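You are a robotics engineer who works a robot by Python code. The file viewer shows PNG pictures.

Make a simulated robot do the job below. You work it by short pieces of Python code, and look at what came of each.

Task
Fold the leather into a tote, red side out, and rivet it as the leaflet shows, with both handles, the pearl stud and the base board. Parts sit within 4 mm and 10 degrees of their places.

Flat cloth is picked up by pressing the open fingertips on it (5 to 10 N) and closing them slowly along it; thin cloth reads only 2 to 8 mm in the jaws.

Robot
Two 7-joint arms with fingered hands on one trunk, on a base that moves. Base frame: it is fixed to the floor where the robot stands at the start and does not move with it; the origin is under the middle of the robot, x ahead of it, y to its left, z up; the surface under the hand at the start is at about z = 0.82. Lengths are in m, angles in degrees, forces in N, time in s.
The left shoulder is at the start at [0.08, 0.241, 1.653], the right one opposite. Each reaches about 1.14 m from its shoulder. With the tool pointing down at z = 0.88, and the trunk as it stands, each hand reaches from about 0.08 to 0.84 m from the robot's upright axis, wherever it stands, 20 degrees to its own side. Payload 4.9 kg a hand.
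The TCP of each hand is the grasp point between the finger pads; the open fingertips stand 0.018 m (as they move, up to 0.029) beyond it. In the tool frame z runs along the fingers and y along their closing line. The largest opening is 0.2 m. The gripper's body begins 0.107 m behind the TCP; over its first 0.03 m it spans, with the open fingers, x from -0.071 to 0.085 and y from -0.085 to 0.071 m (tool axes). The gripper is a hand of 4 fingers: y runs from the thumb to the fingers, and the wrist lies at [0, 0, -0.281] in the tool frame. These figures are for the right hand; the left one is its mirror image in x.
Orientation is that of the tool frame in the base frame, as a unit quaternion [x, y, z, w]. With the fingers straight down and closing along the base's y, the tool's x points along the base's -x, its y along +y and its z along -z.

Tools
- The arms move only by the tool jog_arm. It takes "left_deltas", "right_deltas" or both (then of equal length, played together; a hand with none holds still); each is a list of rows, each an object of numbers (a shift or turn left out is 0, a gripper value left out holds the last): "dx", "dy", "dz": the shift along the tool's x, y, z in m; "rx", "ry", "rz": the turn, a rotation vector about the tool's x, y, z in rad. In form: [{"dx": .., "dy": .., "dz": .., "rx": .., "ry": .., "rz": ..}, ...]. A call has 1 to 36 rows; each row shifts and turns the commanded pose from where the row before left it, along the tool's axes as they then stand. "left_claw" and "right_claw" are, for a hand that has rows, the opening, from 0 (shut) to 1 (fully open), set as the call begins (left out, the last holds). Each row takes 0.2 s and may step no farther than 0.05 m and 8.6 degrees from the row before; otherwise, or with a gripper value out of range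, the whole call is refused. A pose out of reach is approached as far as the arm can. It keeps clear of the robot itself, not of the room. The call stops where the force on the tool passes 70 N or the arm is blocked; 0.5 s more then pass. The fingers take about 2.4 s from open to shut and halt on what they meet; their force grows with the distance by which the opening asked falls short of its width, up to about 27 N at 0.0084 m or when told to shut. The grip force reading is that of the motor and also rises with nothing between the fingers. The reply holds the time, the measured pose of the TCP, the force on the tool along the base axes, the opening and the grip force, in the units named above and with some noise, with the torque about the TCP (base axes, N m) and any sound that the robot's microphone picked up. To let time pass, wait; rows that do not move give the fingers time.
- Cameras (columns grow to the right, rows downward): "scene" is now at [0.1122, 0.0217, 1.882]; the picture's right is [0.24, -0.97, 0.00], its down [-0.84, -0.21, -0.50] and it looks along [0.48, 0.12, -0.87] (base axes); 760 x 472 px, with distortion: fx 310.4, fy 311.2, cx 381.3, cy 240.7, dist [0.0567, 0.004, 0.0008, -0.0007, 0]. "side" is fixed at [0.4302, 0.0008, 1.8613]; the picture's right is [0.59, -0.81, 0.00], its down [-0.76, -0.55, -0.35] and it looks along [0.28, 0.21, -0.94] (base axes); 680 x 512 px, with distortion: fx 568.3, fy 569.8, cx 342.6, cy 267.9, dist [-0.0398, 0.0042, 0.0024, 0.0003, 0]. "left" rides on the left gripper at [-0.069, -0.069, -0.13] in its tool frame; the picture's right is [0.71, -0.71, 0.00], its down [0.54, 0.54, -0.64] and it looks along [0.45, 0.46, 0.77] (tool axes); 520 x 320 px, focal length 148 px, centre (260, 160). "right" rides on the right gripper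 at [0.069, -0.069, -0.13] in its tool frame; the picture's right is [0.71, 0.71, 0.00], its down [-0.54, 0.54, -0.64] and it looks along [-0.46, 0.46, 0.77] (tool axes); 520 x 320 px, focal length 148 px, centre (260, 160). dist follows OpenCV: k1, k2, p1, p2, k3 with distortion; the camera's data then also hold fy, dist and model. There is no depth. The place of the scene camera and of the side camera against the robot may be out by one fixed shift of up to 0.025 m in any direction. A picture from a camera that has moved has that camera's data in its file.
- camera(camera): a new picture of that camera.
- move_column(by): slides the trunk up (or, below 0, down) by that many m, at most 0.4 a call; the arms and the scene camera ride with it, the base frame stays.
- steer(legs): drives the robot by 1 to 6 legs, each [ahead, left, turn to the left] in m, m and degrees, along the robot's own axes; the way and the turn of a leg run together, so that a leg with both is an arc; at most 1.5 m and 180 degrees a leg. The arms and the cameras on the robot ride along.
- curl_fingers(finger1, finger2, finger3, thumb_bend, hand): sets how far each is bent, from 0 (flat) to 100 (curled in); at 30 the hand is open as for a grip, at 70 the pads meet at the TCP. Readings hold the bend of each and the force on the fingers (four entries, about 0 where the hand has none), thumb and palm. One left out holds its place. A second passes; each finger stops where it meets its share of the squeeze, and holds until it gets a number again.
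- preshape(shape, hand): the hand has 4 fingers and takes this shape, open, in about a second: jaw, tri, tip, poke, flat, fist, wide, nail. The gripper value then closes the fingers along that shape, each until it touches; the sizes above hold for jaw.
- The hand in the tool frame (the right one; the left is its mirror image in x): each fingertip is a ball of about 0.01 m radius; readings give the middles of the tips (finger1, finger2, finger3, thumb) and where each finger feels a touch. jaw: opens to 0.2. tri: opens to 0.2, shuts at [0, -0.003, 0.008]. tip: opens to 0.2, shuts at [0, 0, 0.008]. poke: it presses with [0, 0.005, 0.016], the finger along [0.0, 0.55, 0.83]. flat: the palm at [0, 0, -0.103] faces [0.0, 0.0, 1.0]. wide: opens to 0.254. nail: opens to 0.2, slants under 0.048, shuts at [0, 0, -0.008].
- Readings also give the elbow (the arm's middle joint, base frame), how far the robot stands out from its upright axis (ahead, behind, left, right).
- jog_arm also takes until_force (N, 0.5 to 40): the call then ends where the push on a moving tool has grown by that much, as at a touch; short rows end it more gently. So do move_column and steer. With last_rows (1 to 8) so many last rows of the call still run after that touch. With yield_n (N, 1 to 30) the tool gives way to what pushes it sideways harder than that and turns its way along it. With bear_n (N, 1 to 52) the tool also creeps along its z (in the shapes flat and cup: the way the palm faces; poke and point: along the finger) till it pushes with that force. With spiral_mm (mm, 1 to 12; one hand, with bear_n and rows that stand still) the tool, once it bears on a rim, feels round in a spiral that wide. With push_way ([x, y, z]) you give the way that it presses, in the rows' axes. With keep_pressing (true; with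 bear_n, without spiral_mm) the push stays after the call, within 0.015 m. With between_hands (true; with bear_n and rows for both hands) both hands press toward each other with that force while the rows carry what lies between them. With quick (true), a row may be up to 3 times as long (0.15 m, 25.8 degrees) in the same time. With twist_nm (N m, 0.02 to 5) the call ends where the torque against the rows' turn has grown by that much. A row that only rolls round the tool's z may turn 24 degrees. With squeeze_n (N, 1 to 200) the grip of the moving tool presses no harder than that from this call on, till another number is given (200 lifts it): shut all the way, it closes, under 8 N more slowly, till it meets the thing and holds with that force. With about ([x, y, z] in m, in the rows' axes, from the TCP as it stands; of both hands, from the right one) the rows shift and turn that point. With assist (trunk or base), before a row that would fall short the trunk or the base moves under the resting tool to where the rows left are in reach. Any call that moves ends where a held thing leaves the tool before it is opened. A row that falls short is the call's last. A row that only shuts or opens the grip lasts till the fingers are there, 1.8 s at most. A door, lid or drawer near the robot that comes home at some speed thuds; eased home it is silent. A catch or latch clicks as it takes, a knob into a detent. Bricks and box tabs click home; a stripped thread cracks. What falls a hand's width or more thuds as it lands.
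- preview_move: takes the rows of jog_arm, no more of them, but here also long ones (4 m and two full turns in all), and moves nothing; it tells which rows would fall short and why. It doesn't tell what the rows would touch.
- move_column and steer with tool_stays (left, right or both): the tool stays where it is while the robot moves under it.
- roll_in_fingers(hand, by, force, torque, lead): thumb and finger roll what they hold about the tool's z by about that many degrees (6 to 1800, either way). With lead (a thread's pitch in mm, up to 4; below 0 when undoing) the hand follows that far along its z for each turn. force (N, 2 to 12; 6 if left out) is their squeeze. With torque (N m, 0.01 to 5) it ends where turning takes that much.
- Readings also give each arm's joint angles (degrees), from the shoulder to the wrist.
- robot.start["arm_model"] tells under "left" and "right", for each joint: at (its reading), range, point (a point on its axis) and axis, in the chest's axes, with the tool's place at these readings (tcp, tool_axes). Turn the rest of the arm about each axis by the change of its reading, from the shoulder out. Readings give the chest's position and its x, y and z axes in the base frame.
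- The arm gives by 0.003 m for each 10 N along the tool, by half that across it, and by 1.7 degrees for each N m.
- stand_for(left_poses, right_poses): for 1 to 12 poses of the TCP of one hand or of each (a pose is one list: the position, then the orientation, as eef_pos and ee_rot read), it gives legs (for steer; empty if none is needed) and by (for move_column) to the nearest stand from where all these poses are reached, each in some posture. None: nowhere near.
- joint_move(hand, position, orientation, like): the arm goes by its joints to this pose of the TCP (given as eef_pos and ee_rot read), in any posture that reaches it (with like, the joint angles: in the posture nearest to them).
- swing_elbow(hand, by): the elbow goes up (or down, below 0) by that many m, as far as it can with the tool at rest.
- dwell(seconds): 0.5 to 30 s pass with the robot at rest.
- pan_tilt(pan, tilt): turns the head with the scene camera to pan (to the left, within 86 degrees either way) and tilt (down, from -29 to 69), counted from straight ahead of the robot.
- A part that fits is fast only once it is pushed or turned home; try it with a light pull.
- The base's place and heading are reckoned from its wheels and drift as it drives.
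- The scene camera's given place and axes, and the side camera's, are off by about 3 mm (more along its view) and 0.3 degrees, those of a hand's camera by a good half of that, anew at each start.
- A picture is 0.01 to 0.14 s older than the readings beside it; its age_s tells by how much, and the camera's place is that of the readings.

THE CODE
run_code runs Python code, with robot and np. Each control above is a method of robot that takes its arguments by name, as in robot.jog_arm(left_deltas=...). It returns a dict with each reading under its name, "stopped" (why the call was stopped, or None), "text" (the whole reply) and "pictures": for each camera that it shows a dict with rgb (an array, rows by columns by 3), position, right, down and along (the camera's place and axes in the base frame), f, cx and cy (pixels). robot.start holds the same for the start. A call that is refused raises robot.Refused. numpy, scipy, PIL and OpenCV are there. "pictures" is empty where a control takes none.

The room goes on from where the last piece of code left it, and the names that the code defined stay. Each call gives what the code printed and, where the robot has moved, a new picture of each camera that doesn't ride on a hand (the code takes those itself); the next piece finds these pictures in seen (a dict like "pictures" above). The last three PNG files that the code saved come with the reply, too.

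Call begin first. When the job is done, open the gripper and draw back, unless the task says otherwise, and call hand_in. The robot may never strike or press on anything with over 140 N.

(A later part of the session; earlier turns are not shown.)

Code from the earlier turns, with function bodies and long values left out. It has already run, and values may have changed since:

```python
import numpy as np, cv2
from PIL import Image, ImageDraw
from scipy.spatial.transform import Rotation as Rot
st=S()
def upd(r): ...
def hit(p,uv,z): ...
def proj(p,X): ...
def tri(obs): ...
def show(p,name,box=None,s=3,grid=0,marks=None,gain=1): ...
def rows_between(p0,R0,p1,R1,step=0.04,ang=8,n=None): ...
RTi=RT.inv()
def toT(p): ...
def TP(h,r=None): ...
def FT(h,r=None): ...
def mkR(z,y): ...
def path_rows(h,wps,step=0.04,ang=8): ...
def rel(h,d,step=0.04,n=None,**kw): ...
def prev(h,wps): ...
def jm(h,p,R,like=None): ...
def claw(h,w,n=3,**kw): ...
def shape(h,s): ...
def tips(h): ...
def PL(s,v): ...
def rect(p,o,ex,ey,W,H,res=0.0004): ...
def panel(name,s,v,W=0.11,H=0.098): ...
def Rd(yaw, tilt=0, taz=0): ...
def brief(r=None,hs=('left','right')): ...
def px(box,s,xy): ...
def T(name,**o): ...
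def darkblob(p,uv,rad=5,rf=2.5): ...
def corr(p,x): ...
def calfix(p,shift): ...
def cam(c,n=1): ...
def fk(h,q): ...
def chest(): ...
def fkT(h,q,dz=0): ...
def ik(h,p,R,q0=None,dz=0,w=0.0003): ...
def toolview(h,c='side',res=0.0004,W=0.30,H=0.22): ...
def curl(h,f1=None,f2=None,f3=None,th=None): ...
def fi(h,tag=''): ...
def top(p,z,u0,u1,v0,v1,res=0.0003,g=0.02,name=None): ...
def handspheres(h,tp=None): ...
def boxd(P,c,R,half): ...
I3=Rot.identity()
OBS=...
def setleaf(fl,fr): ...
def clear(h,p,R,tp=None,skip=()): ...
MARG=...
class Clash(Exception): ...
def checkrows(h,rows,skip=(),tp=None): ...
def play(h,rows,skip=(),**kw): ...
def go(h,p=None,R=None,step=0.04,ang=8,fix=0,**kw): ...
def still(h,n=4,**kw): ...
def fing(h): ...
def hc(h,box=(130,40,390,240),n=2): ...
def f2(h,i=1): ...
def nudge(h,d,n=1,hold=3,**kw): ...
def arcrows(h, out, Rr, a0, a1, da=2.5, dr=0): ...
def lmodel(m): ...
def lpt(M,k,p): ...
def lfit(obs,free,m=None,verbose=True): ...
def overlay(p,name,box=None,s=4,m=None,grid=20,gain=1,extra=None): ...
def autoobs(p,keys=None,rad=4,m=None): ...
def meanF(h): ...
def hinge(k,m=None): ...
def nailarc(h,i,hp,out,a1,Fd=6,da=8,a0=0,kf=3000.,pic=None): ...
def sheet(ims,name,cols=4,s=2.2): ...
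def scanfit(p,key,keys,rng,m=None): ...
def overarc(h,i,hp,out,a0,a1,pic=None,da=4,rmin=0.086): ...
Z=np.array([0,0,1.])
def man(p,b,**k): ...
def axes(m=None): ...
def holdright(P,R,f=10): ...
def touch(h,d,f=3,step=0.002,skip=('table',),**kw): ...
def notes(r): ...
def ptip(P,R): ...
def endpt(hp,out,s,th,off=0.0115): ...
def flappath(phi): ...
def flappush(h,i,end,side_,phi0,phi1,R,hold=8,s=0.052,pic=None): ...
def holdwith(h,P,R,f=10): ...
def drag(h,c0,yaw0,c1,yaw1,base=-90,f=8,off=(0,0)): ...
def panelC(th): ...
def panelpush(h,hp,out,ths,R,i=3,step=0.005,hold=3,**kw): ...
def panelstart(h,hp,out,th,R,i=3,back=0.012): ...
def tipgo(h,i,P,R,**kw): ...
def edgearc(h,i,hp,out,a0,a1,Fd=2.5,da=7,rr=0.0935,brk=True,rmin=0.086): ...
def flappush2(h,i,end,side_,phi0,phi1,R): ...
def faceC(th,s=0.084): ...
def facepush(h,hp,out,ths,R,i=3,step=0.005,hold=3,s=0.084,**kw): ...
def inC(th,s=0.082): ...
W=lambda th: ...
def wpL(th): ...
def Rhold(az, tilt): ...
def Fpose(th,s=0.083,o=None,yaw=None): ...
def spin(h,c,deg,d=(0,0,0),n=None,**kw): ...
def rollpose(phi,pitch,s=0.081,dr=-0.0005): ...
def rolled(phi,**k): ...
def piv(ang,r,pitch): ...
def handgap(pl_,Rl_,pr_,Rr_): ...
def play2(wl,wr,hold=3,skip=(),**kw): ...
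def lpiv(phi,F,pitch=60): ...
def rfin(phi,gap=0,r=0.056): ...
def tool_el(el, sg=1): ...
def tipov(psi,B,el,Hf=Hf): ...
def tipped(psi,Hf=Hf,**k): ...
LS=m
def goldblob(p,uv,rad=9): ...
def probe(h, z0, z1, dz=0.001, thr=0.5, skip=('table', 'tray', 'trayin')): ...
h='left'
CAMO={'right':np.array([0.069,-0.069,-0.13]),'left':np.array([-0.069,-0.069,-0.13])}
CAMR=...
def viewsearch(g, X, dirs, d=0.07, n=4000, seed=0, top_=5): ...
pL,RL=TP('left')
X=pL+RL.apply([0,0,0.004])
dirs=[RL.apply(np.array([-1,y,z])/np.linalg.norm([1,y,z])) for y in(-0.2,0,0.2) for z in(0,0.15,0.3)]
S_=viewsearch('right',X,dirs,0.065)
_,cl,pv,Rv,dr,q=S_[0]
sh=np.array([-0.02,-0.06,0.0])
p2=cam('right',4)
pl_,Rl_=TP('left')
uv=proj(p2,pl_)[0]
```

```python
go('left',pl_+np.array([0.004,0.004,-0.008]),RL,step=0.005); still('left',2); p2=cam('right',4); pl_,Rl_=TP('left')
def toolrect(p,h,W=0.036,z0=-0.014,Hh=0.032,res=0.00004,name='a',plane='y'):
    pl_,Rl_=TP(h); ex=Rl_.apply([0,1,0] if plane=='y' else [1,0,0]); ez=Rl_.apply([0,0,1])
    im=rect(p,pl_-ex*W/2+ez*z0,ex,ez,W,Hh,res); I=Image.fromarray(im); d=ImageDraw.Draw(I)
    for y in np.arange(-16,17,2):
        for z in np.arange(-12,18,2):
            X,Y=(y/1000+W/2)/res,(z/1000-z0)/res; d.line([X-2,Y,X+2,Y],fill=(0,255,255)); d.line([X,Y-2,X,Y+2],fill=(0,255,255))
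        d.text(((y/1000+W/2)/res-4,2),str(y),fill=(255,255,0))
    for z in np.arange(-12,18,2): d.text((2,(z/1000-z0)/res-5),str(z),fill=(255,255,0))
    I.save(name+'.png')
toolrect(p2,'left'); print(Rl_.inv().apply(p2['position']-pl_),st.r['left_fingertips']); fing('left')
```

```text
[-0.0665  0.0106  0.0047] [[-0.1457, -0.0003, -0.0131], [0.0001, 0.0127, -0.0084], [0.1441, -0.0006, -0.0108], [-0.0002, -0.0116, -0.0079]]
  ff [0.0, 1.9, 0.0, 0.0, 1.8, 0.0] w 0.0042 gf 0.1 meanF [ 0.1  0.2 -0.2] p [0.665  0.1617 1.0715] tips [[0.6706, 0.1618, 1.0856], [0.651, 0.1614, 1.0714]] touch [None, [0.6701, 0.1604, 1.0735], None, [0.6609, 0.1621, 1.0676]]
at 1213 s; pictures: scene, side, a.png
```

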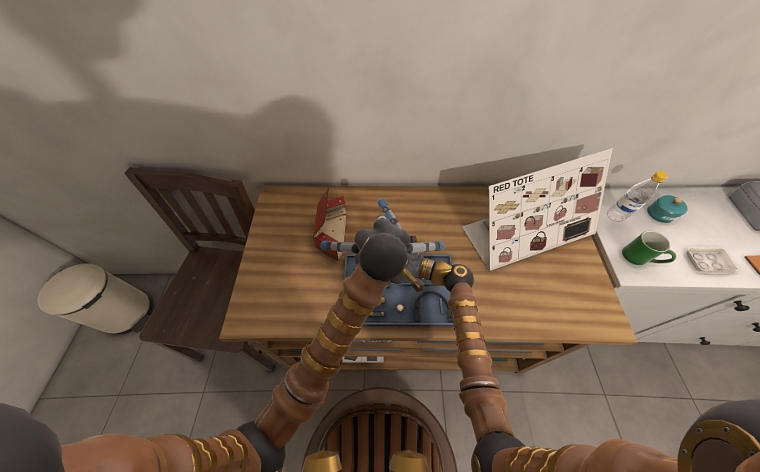

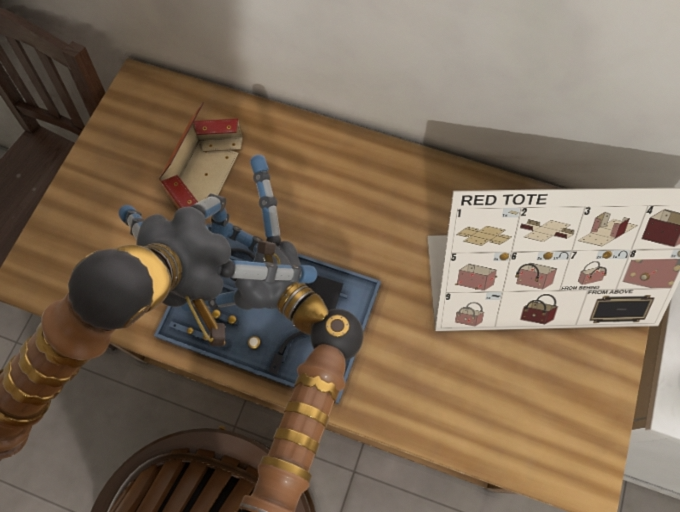

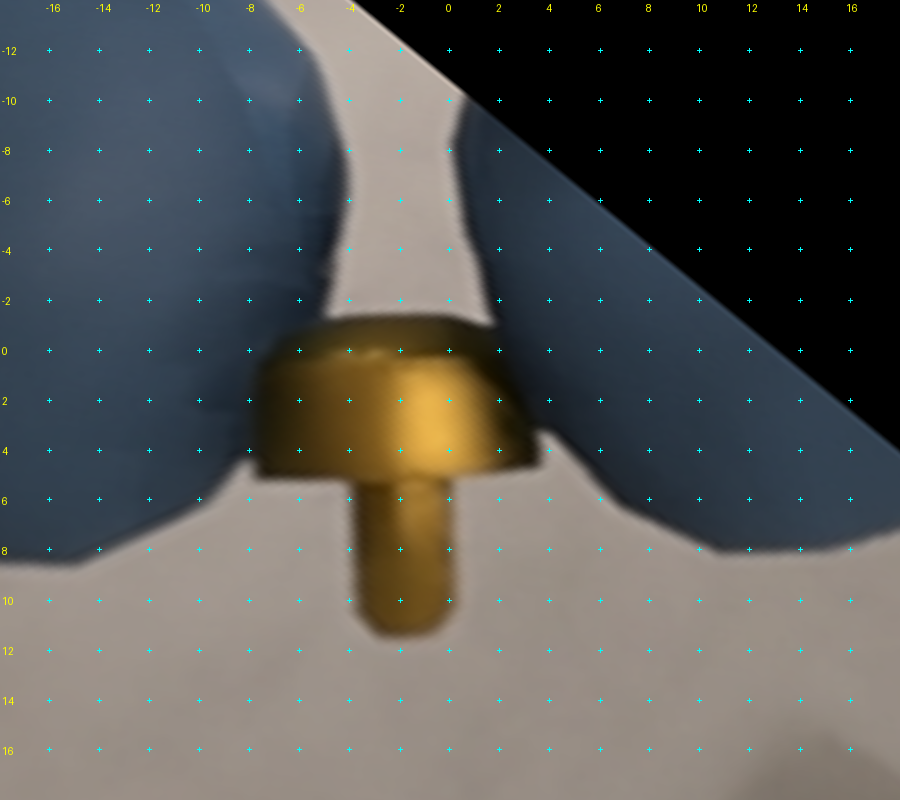

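```python
go('left',TP('left')[0]+[0,0,0.04],RL,step=0.015); go('left',TP('left')[0]+[-0.0,0.05,0.04],RL,step=0.02)
go('right',TP('right')[0]+[0,-0.12,0.02],Rv)
go('left',(0.64,0.45,1.02),Rd(-80,25,0),step=0.03,ang=5); fing('left')
M=lmodel(dict(LS,B=90,L=90,R=90,pitch=-90)); print({k:M[0][k] for k in('B_LL','B_LR','B_UL','B_UR','B_cL','B_cR')})
tpl=np.array(st.r['left_fingertips'])
def gap2(pl_,Rl_,tl,pr_,Rr_,tr):
    P,r=handspheres('left',tl); Q,s=handspheres('right',tr); P=Rl_.apply(P)+pl_; Q=Rr_.apply(Q)+pr_
    return float((np.linalg.norm(P[:,None]-Q[None],axis=2)-r[:,None]-s[None]).min())
for c,az,tr in(('L',-82,[[0.137,0,-0.007],[0,0.012,0.008],[-0.032,0,0.008],[0,-0.012,0.008]]),('R',-102,[[0.032,0,0.008],[0,0.012,0.008],[-0.137,0,-0.007],[0,-0.012,0.008]])):
  for el in (30,24):
    Rh=Rhold(az,el); P=M[0]['B_U'+c]+[0,-0.008,-0.0015]; ph=ptip(P,Rh); hole=M[0]['B_L'+c]+[0,0,0.0015+0.005]
    print(c,el,'holder',ik('right',ph,Rh)[0].round(0),round(clear('right',ph,Rh,tr)['table'],3),round(clear('right',ph,Rh,tr)['trayin'],3),[(y,round(gap2(hole,Rd(y),tpl,ph,Rh,tr),3)) for y in range(-160,21,10)])
```

```text
ff [0.0, 1.3, 0.1, 0.0, 1.4, 0.1] w 0.0047 gf 0.1 meanF [-0.2  0.5 -0.3] p [0.6378 0.4496 1.0222] tips [[0.6455, 0.4519, 1.0351], [0.6245, 0.4471, 1.0249]] touch [None, [0.6434, 0.4494, 1.0248], None, [0.6338, 0.4487, 1.02]]
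{'B_LL': array([0.8211, 0.3623, 0.8942]), 'B_LR': array([0.9225, 0.3624, 0.8942]), 'B_UL': array([0.8212, 0.3144, 0.8942]), 'B_UR': array([0.9226, 0.3145, 0.8942]), 'B_cL': array([0.8022, 0.2961, 0.8942]), 'B_cR': array([0.9416, 0.2963, 0.8942])}
L 30 holder [-19.  33.  18.  43.  51. -83.  76.] 0.041 0.051 [(-160, -0.003), (-150, 0.005), (-140, 0.012), (-130, 0.007), (-120, -0.011), (-110, -0.01), (-100, 0.005), (-90, -0.006), (-80, -0.004), (-70, 0.009), (-60, -0.001), (-50, -0.008), (-40, -0.011), (-30, -0.016), (-20, -0.008), (-10, -0.012), (0, -0.02), (10, -0.013), (20, -0.003)]
L 24 holder [-17.  36.  21.  33.  54. -83.  69.] 0.038 0.05 [(-160, -0.002), (-150, 0.006), (-140, 0.013), (-130, 0.009), (-120, -0.009), (-110, -0.01), (-100, 0.002), (-90, -0.008), (-80, -0.005), (-70, 0.008), (-60, -0.002), (-50, -0.008), (-40, -0.014), (-30, -0.014), (-20, -0.006), (-10, -0.009), (0, -0.015), (10, -0.011), (20, -0.002)]
R 30 holder [-18.  36.  19.  36.  53. -65.  82.] 0.041 0.073 [(-160, -0.014), (-150, -0.012), (-140, -0.018), (-130, -0.005), (-120, 0.002), (-110, 0.006), (-100, -0.006), (-90, -0.005), (-80, 0.001), (-70, -0.008), (-60, -0.009), (-50, 0.01), (-40, 0.012), (-30, 0.005), (-20, -0.003), (-10, -0.013), (0, -0.02), (10, -0.012), (20, -0.016)]
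R 24 holder [-17.  39.  22.  27.  58. -65.  72.] 0.038 0.07 [(-160, -0.011), (-150, -0.012), (-140, -0.013), (-130, -0.006), (-120, 0.0), (-110, 0.006), (-100, -0.006), (-90, -0.007), (-80, -0.001), (-70, -0.007), (-60, -0.006), (-50, 0.014), (-40, 0.013), (-30, 0.007), (-20, -0.002), (-10, -0.011), (0, -0.015), (10, -0.009), (20, -0.013)]
at 1220 s; pictures: scene, side
```

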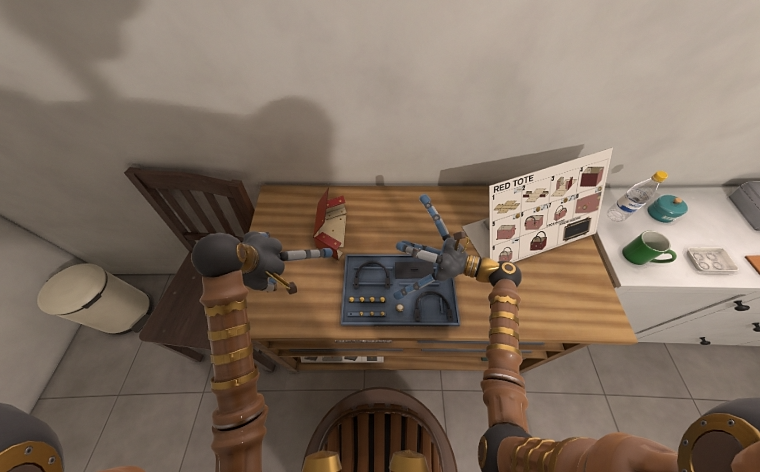

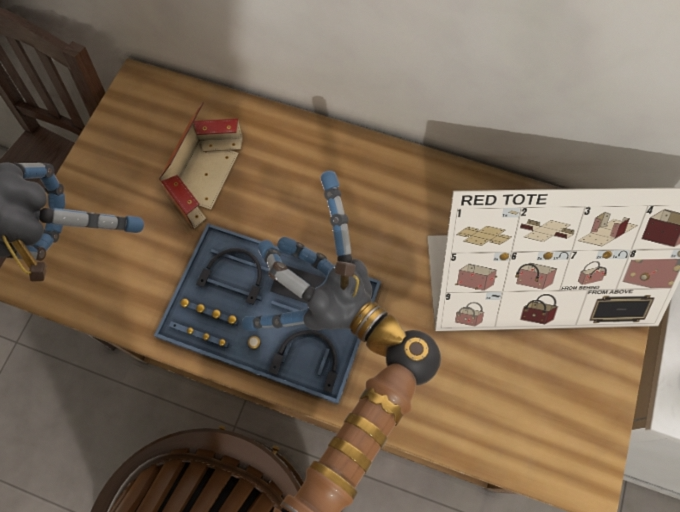

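```python
h='right'
O=np.array([0.8718,0.3902,0.8222]); mdir=np.array([0.0017,-1,0.]); bdir=np.array([-1,-0.0017,0.])
def LP(s,b,z): return O+mdir*s+bdir*b+Z*(z-O[2])
def sbz(P): e=np.array(P)-O; return np.array([e@mdir,e@bdir,P[2]])
claw(h,0.036,n=4)
Rh=Rhold(-88,20)
go(h,ptip(LP(0.15,0.02,0.91),Rh),Rh,skip=('bag',)); go(h,ptip(LP(0.105,0.02,0.882),Rh),Rh,skip=('bag',),fix=1); brief(hs=h)
print([sbz(t).round(4) for t in tips(h)],st.r['right_bend'])
pr=cam(h,2); overlay(pr,'a',(120,20,400,240),4,m=LS)
```

```text
t=1225.4 stopped=None
 right p=[0.8516 0.276  0.8857] z=[-0.03   0.938 -0.345] y=[ 0.009 -0.345 -0.939] F=[ 0.4 -0.7 -0.3] w=0.0349 gf=0.1 ff=[0.0, 0.1, 0.0, 0.1, 0.1, 0.0] J=[  0  38 -26  25  95 -71  66]
[array([ 0.1223, -0.1264,  0.8901]), array([0.1162, 0.0201, 0.8566]), array([0.1302, 0.1666, 0.89  ]), array([0.0978, 0.0215, 0.9084])] [0.0, 63.0, 0.0, 63.0]
at 1225 s; pictures: scene, side, a.png
```

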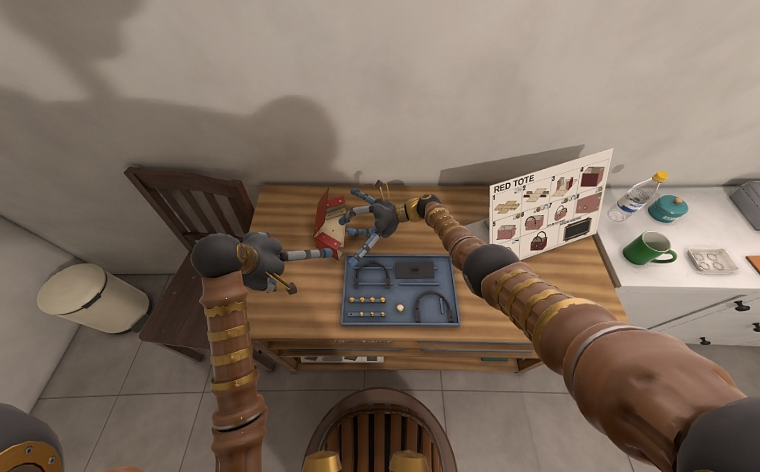

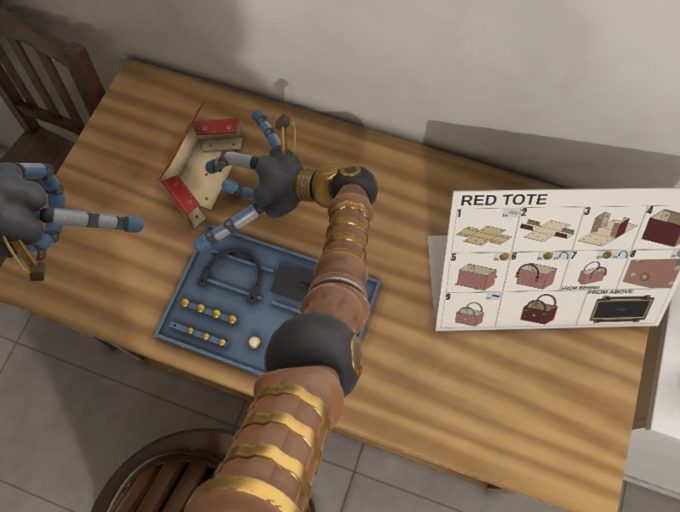

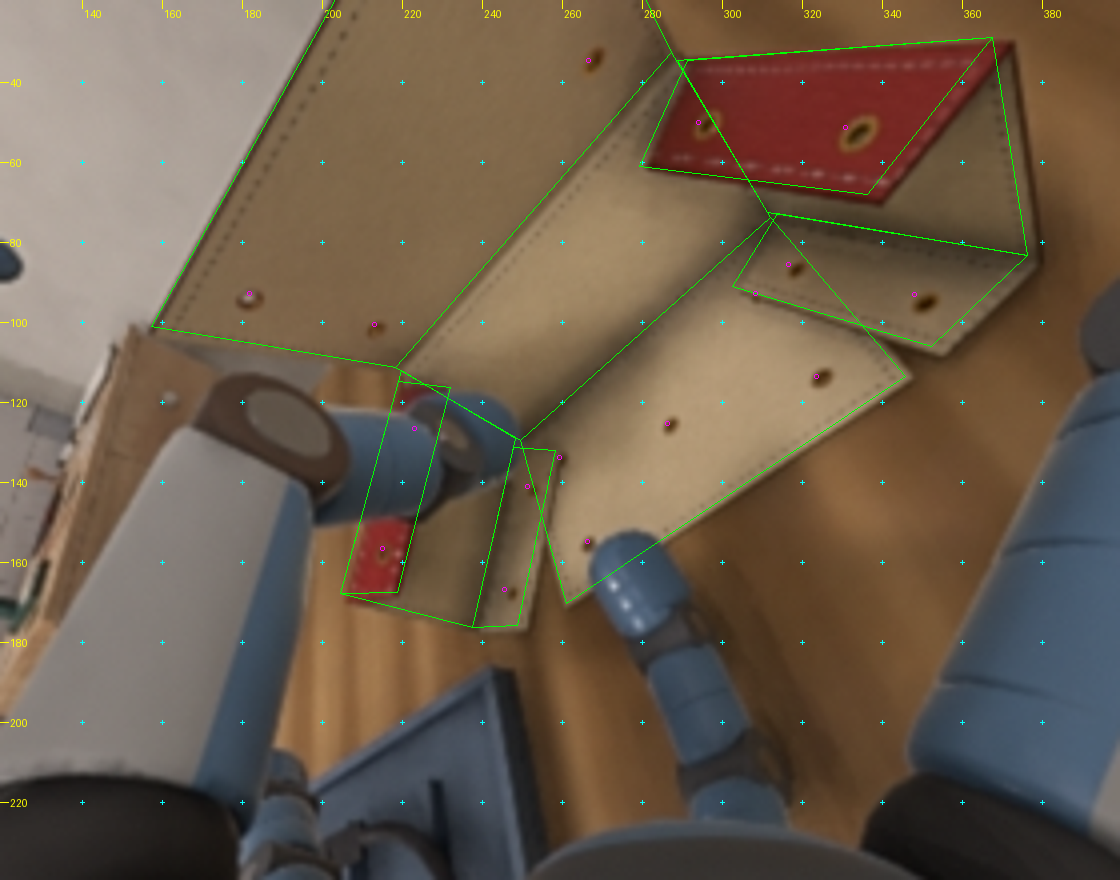

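```python
h='right'
r=upd(robot.move_column(by=-0.03,tool_stays='both')); notes(r)
Rh=Rhold(-90,20); B_=('bag',)
go(h,ptip(LP(0.105,0.003,0.875),Rh),Rh,skip=B_); go(h,ptip(LP(0.062,0.003,0.875),Rh),Rh,skip=B_,step=0.01,fix=1)
def sb(h='right'): print(st.r[h+'_bend'],st.r[h+'_finger forces'],[sbz(t).round(4).tolist() for t in tips(h)])
sb(); ims=[hc(h,(120,20,400,240),1)]
for bd in (20,32,40):
    curl(h,f1=bd,f3=bd); sb(); ims.append(hc(h,(120,20,400,240),1))
sheet(ims,'a',2,2.5); brief(hs=h)
```

```text
[0.0, 63.0, 0.0, 63.0] [0.1, 1.4, 0.0, 0.1, 0.0, 0.0] [[0.0825, -0.144, 0.8807], [0.0715, 0.0028, 0.8483], [0.0812, 0.1491, 0.8828], [0.0522, 0.0019, 0.8999]]
[20.0, 63.0, 19.0, 63.0] [0.2, 1.7, 0.1, 0.0, 0.0, 0.1] [[0.0705, -0.1241, 0.8761], [0.0716, 0.0027, 0.8482], [0.0692, 0.1286, 0.8777], [0.0521, 0.0018, 0.8997]]
[32.0, 63.0, 32.0, 63.0] [0.0, 1.9, 0.0, 0.1, 0.0, 0.0] [[0.0616, -0.1025, 0.8736], [0.0715, 0.0028, 0.8482], [0.0617, 0.1065, 0.8754], [0.0521, 0.0019, 0.8997]]
[39.0, 63.0, 39.0, 63.0] [0.3, 1.9, 0.1, 0.1, 0.1, 0.0] [[0.062, -0.0836, 0.8739], [0.0714, 0.0027, 0.8482], [0.0608, 0.0906, 0.8753], [0.0518, 0.0017, 0.9008]]
t=1233.6 stopped=None
 right p=[0.8695 0.3207 0.8773] z=[-0.001  0.938 -0.347] y=[-0.008 -0.347 -0.938] F=[-0.1  0.1  2.1] w=0.0752 gf=0.9 ff=[0.3, 1.9, 0.1, 0.1, 0.1, 0.0] J=[ -4  40 -26  26  96 -67  70]
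at 1234 s; pictures: scene, side, a.png
```

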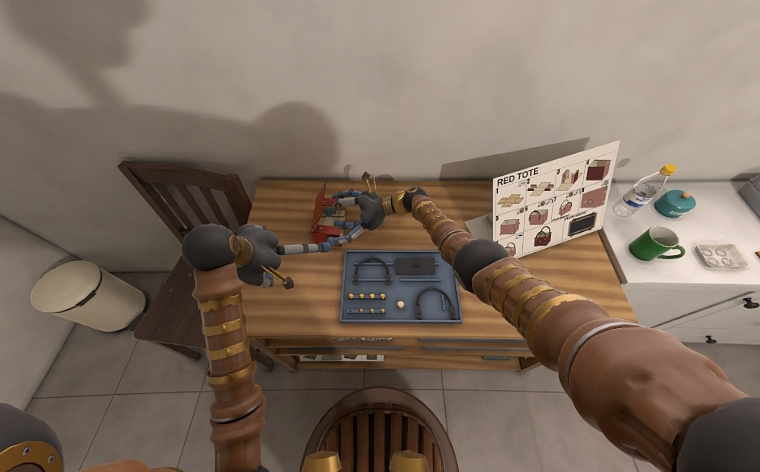

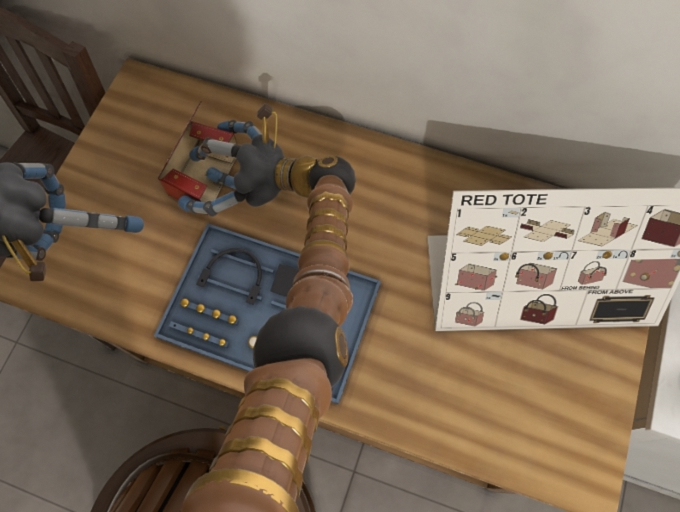

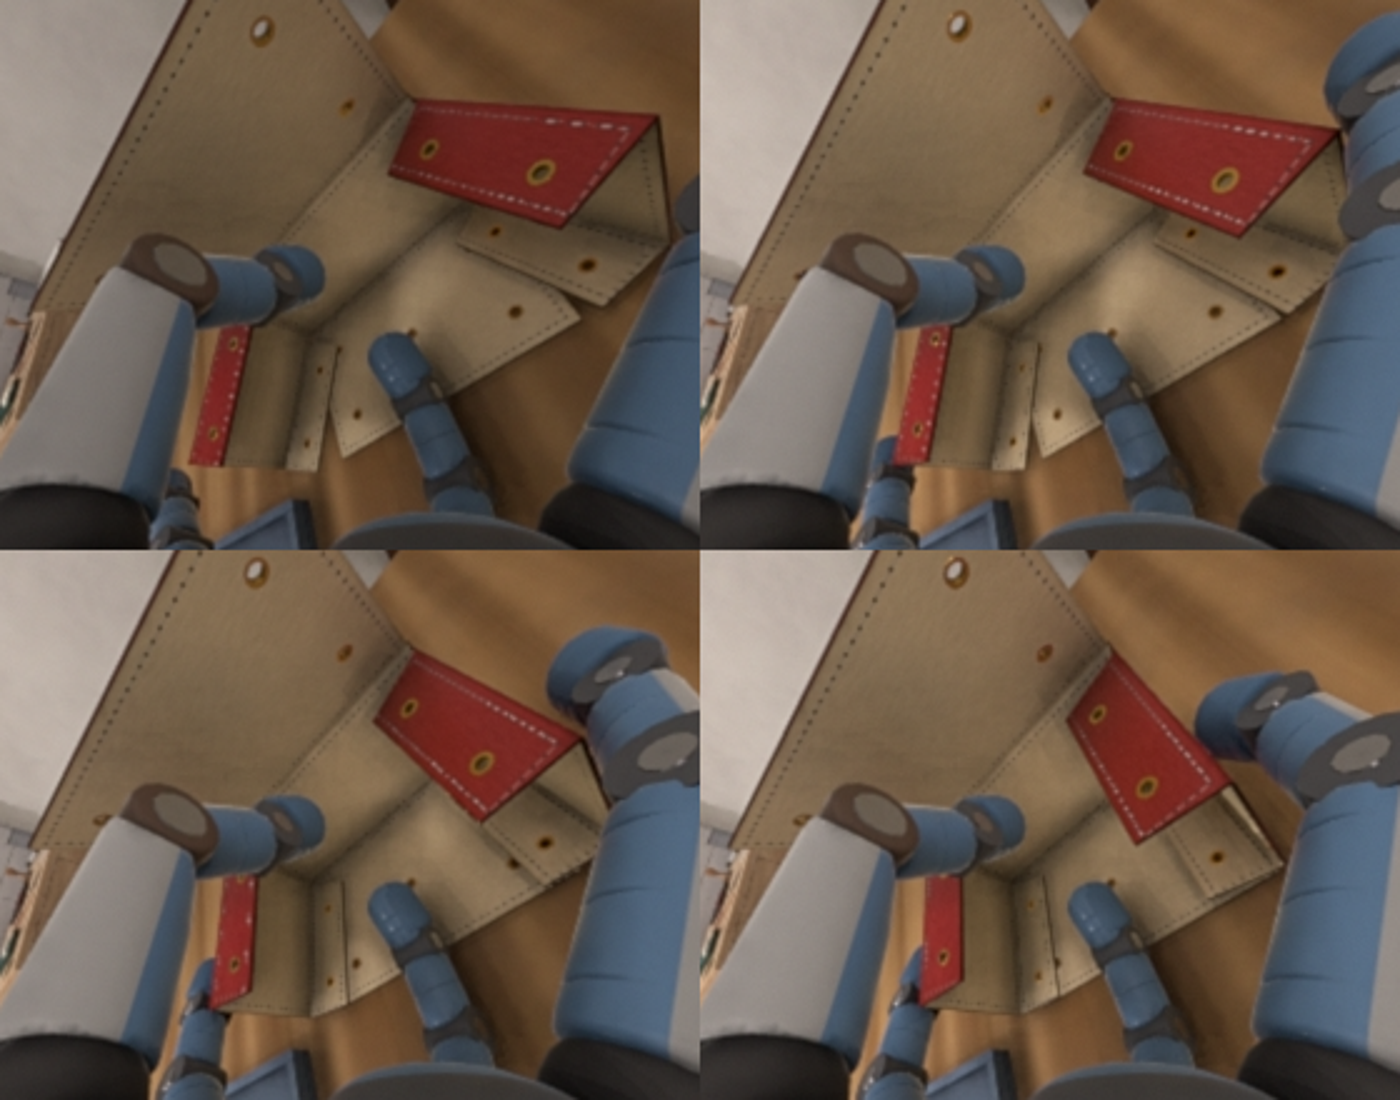

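```python
h='right'
print(st.r['right_touch'], [None if t is None else sbz(RTi.apply(t)) for t in st.r['right_touch']]); fing(h)
nudge(h,(0,0,0.004),skip=B_); sb(); ims=[]
for bd in (44,48,50.5):
    curl(h,f1=bd-1,f3=bd+1); sb(); ims.append(hc(h,(120,20,400,240),1))
upd(robot.dwell(seconds=4)); s1=cam('side',2)
for bd in (35,10): curl(h,f1=bd,f3=bd)
sb(); ims.append(hc(h,(120,20,400,240),1))
sheet(ims,'a',2,2.5); show(s1,'b',(140,90,290,240),5)
```

```text
[[0.077, 0.0001, 0.0083], [-0.0003, 0.0772, -0.0429], None, None] [array([0.411 , 0.7988, 0.0083]), array([ 0.3148,  0.8503, -0.0429]), None, None]
  ff [0.3, 1.9, 0.1, 0.1, 0.1, 0.0] w 0.0752 gf 0.9 meanF [ 0.1 -0.2  1.5] p [0.8695 0.3207 0.8773] tips [[0.8692, 0.3188, 0.8482], [0.8702, 0.3384, 0.9008]] touch [[0.9465, 0.3283, 0.8738], [0.8686, 0.2537, 0.8198], None, None]
[40.0, 63.0, 40.0, 63.0] [0.2, 0.0, 0.1, 0.0, 0.1, 0.0] [[0.062, -0.08, 0.8787], [0.0706, 0.005, 0.8532], [0.0607, 0.0904, 0.8797], [0.0512, 0.0041, 0.9059]]
[43.0, 63.0, 45.0, 63.0] [0.1, 0.0, 0.3, 0.0, 0.0, 0.1] [[0.062, -0.074, 0.8792], [0.0706, 0.0049, 0.8534], [0.0619, 0.0773, 0.8797], [0.0511, 0.0039, 0.9061]]
[47.0, 63.0, 49.0, 63.0] [0.0, 0.1, 0.4, 0.0, 0.0, 0.0] [[0.0615, -0.0629, 0.88], [0.0706, 0.0049, 0.8534], [0.0612, 0.0673, 0.8802], [0.0511, 0.0039, 0.9061]]
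[49.0, 63.0, 51.0, 63.0] [0.5, 0.0, 0.2, 0.0, 0.1, 0.0] [[0.0619, -0.0563, 0.8796], [0.0707, 0.0047, 0.8535], [0.0613, 0.0628, 0.88], [0.0513, 0.0037, 0.9062]]
[12.0, 63.0, 13.0, 63.0] [0.0, 0.0, 0.0, 0.0, 0.1, 0.0] [[0.077, -0.1323, 0.8857], [0.0706, 0.0049, 0.8534], [0.0746, 0.14, 0.8857], [0.0525, 0.0044, 0.9045]]
at 1245 s; pictures: scene, side, a.png, b.png
```

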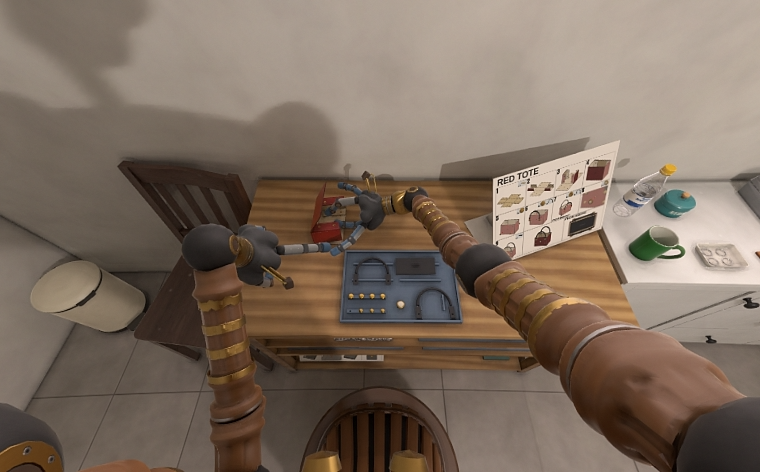

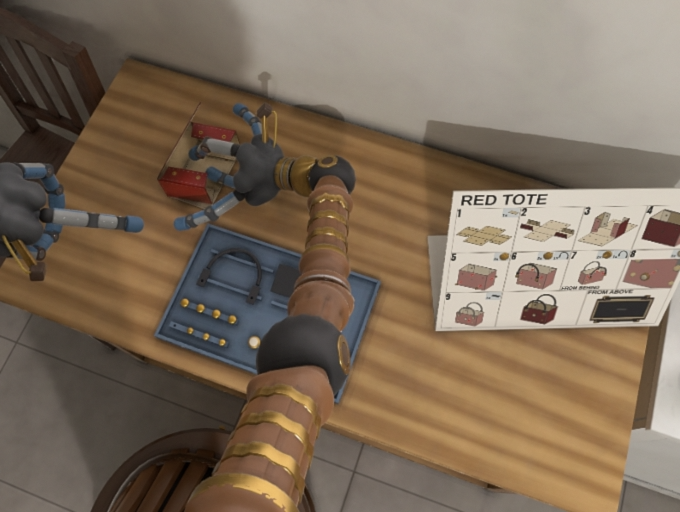

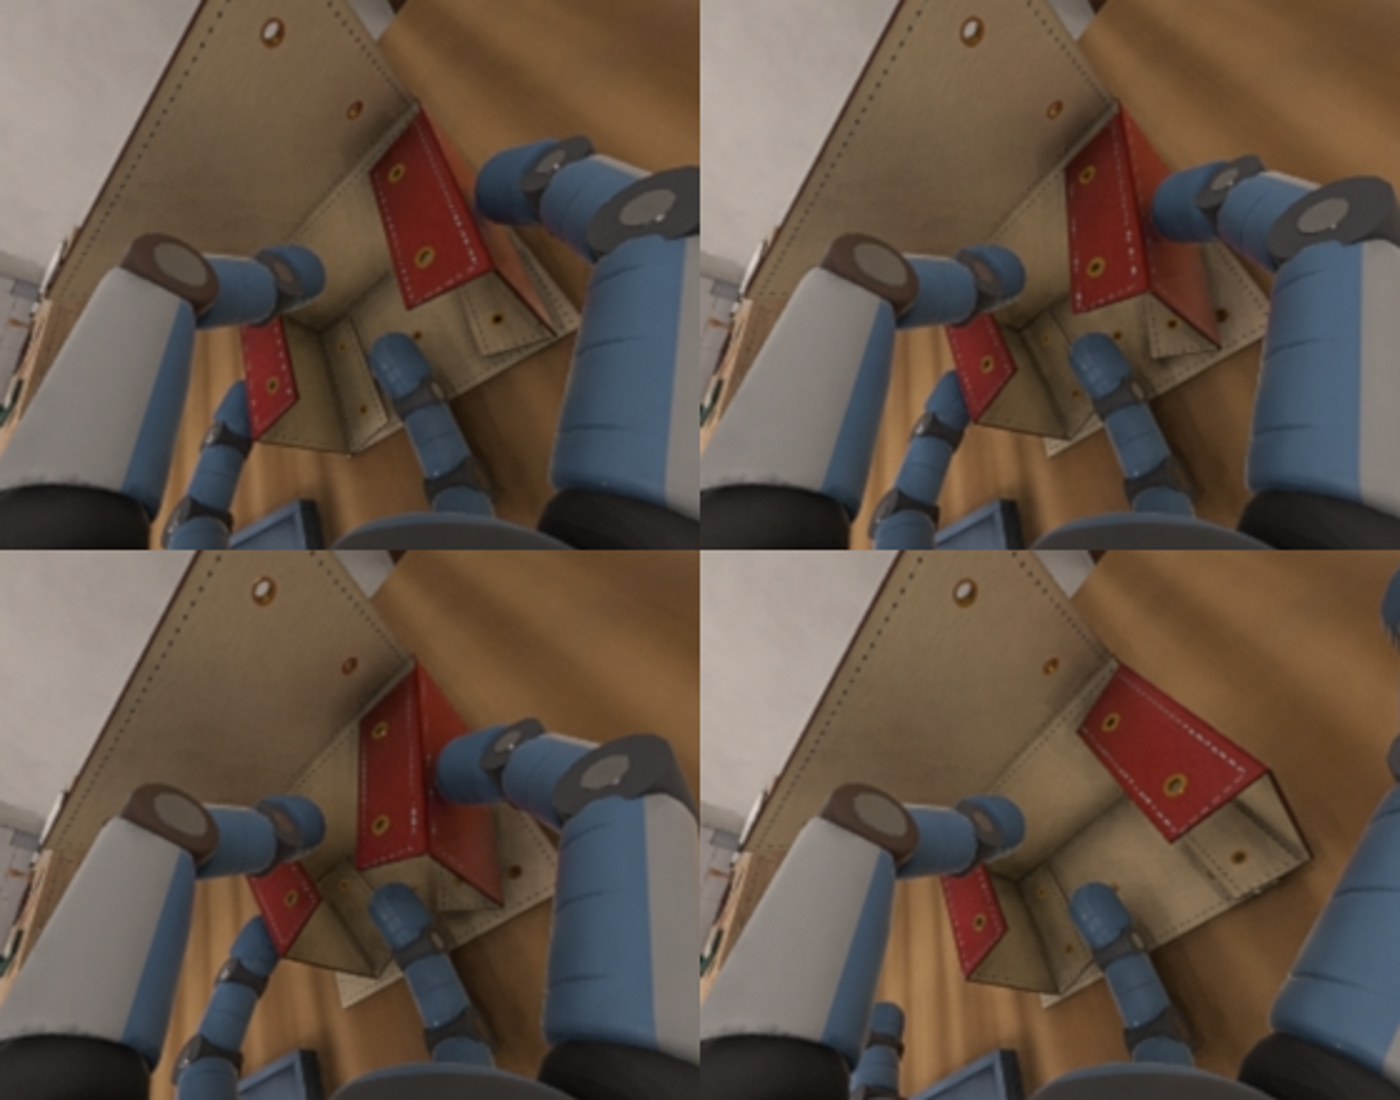

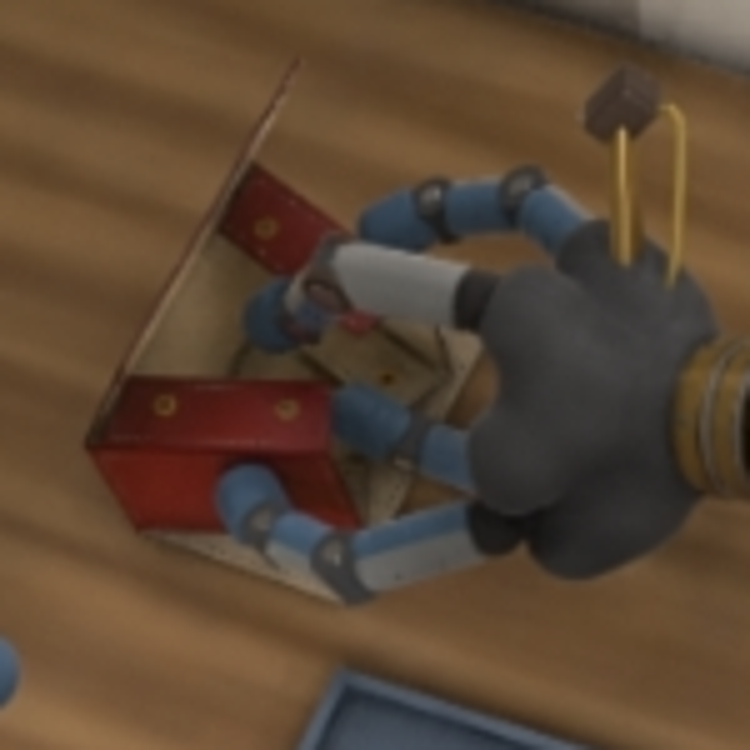

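```python
h='right'
go(h,ptip(LP(0.125,0.01,0.885),Rh),Rh,skip=B_,step=0.015)
pr=cam(h,3); ps=cam('side',3); m=dict(LS,L=97,R=82,LB=90,RB=90)
overlay(pr,'a',(170,20,370,190),6,m=m); overlay(ps,'b',(145,95,255,220),8,m=m)
```

```text
at 1247 s; pictures: scene, side, a.png, b.png
```

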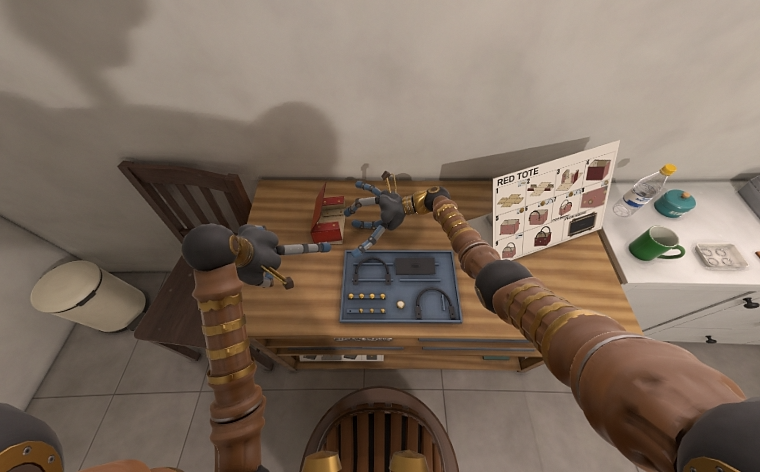

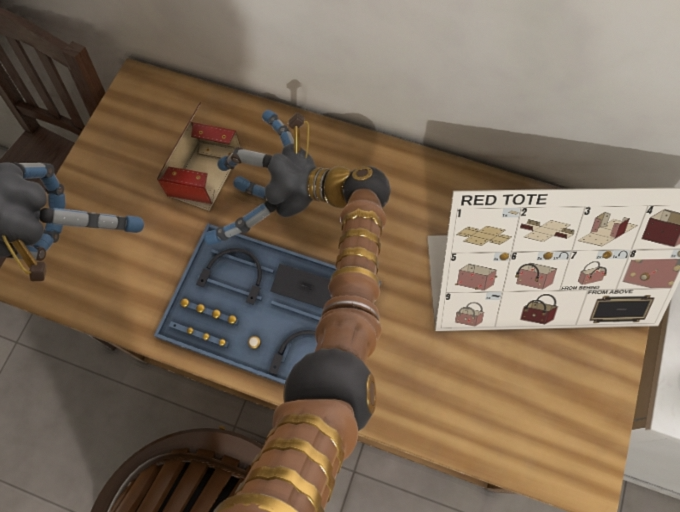

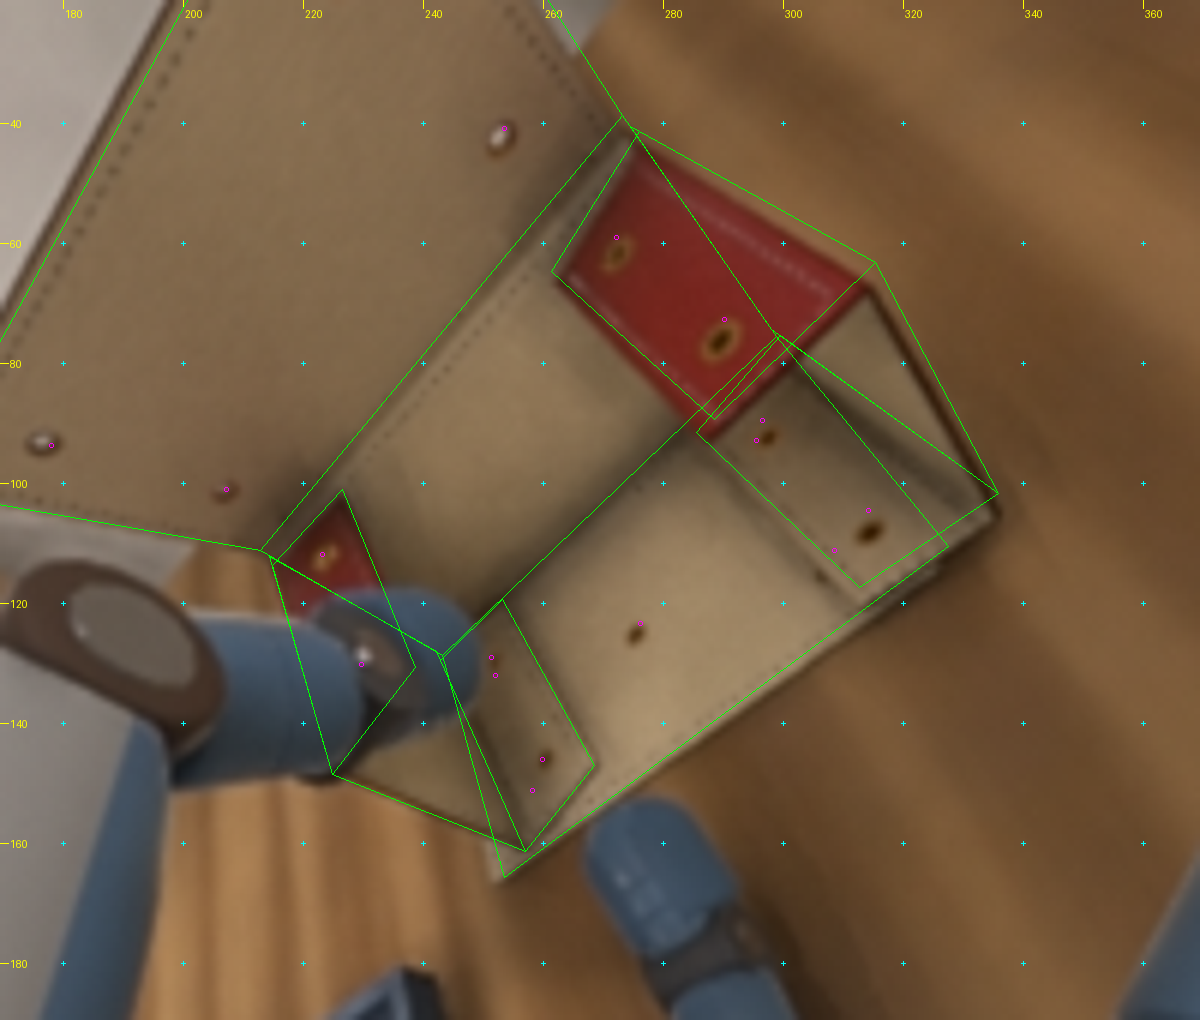

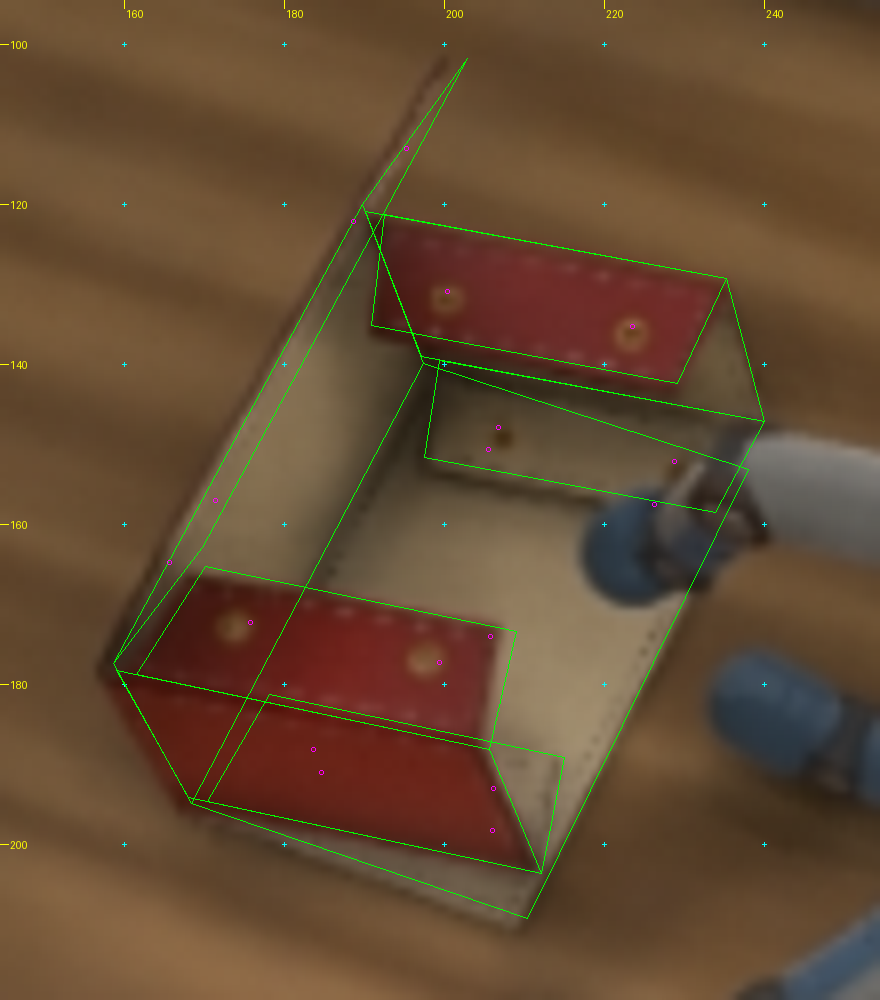

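```python
h='right'
ob=man(pr,((170,20),6),RB_U=(720,341),RB_L=(617,255),RF_U=(870,532),RF_L=(768,437),F_C=(636,634),LF_U=(545,760),LB_L=(325,557),B_LR=(500,138),B_UL=(43,442),B_LL=(226,492),R_cB=(869,287),R_cF=(999,516),F_cL=(496,880))
LS=lfit(ob,['u','v','yaw','B','L','R','RB','RF'],m)
def setframe(m):
    global O,mdir,bdir
    M=lmodel(m); F=np.array(M[2]['F']); O=(F[0]+F[3])/2; O[2]=0.8222; bdir=(F[0]-F[3]); bdir[2]=0; bdir/=np.linalg.norm(bdir); mdir=np.cross(Z,bdir)
setframe(LS); print(O,mdir,bdir)
r=upd(robot.move_column(by=-0.035,tool_stays='both')); notes(r); fing('left')
Rh=Rhold(-80,22)
tipgo(h,1,LP(0.125,0.035,0.862),Rh,skip=B_); tipgo(h,1,LP(0.080,0.035,0.862),Rh,skip=B_,step=0.01,fix=1); sb()
tipgo(h,1,LP(0.080,0.055,0.862),Rh,skip=B_,step=0.004); still(h,2); sb()
pr=cam(h,3); overlay(pr,'a',(210,40,370,200),7,m=dict(LS,L=92)); brief(hs=h)
```

```text
{'u': 0.8709, 'v': 0.3881, 'yaw': 88.8, 'B': 28.0, 'L': 99.3, 'R': 81.3, 'RB': 91.9, 'RF': 91.0} err [0.9 0.5 0.3 0.1 0.3 0.3 0.7 0.4 0.5 0.6 0.6 0.8 0.6]
[0.8709 0.3887 0.8222] [-0.0209 -0.9998  0.    ] [-0.9998  0.0209  0.    ]
  ff [0.1, 0.9, 0.1, 0.1, 1.0, 0.0] w 0.004 gf 0.0 meanF [-0.3  0.2  0.1] p [0.6379 0.4496 1.0224] tips [[0.644, 0.4516, 1.0338], [0.6238, 0.4478, 1.0248]] touch [None, [0.6429, 0.4498, 1.023], None, [0.633, 0.4489, 1.0188]]
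[7.0, 63.0, 11.0, 63.0] [0.0, 0.1, 0.0, 0.0, 0.0, 0.1] [[0.0578, -0.1026, 0.8942], [0.0795, 0.0352, 0.8606], [0.1129, 0.1692, 0.8935], [0.0603, 0.0392, 0.9112]]
[7.0, 63.0, 11.0, 63.0] [0.0, 0.0, 0.0, 0.0, 0.1, 0.1] [[0.0597, -0.0822, 0.8933], [0.0805, 0.0562, 0.8617], [0.1122, 0.1901, 0.8965], [0.0606, 0.0594, 0.912]]
t=1254.2 stopped=None
 right p=[0.8129 0.3125 0.8907] z=[-0.161  0.91  -0.382] y=[ 0.055 -0.378 -0.924] F=[-0.3 -0.   1. ] w=0.1280 gf=0.1 ff=[0.0, 0.0, 0.0, 0.0, 0.1, 0.1] J=[  5  32 -32  51  86 -76  84]
at 1254 s; pictures: scene, side, a.png
```

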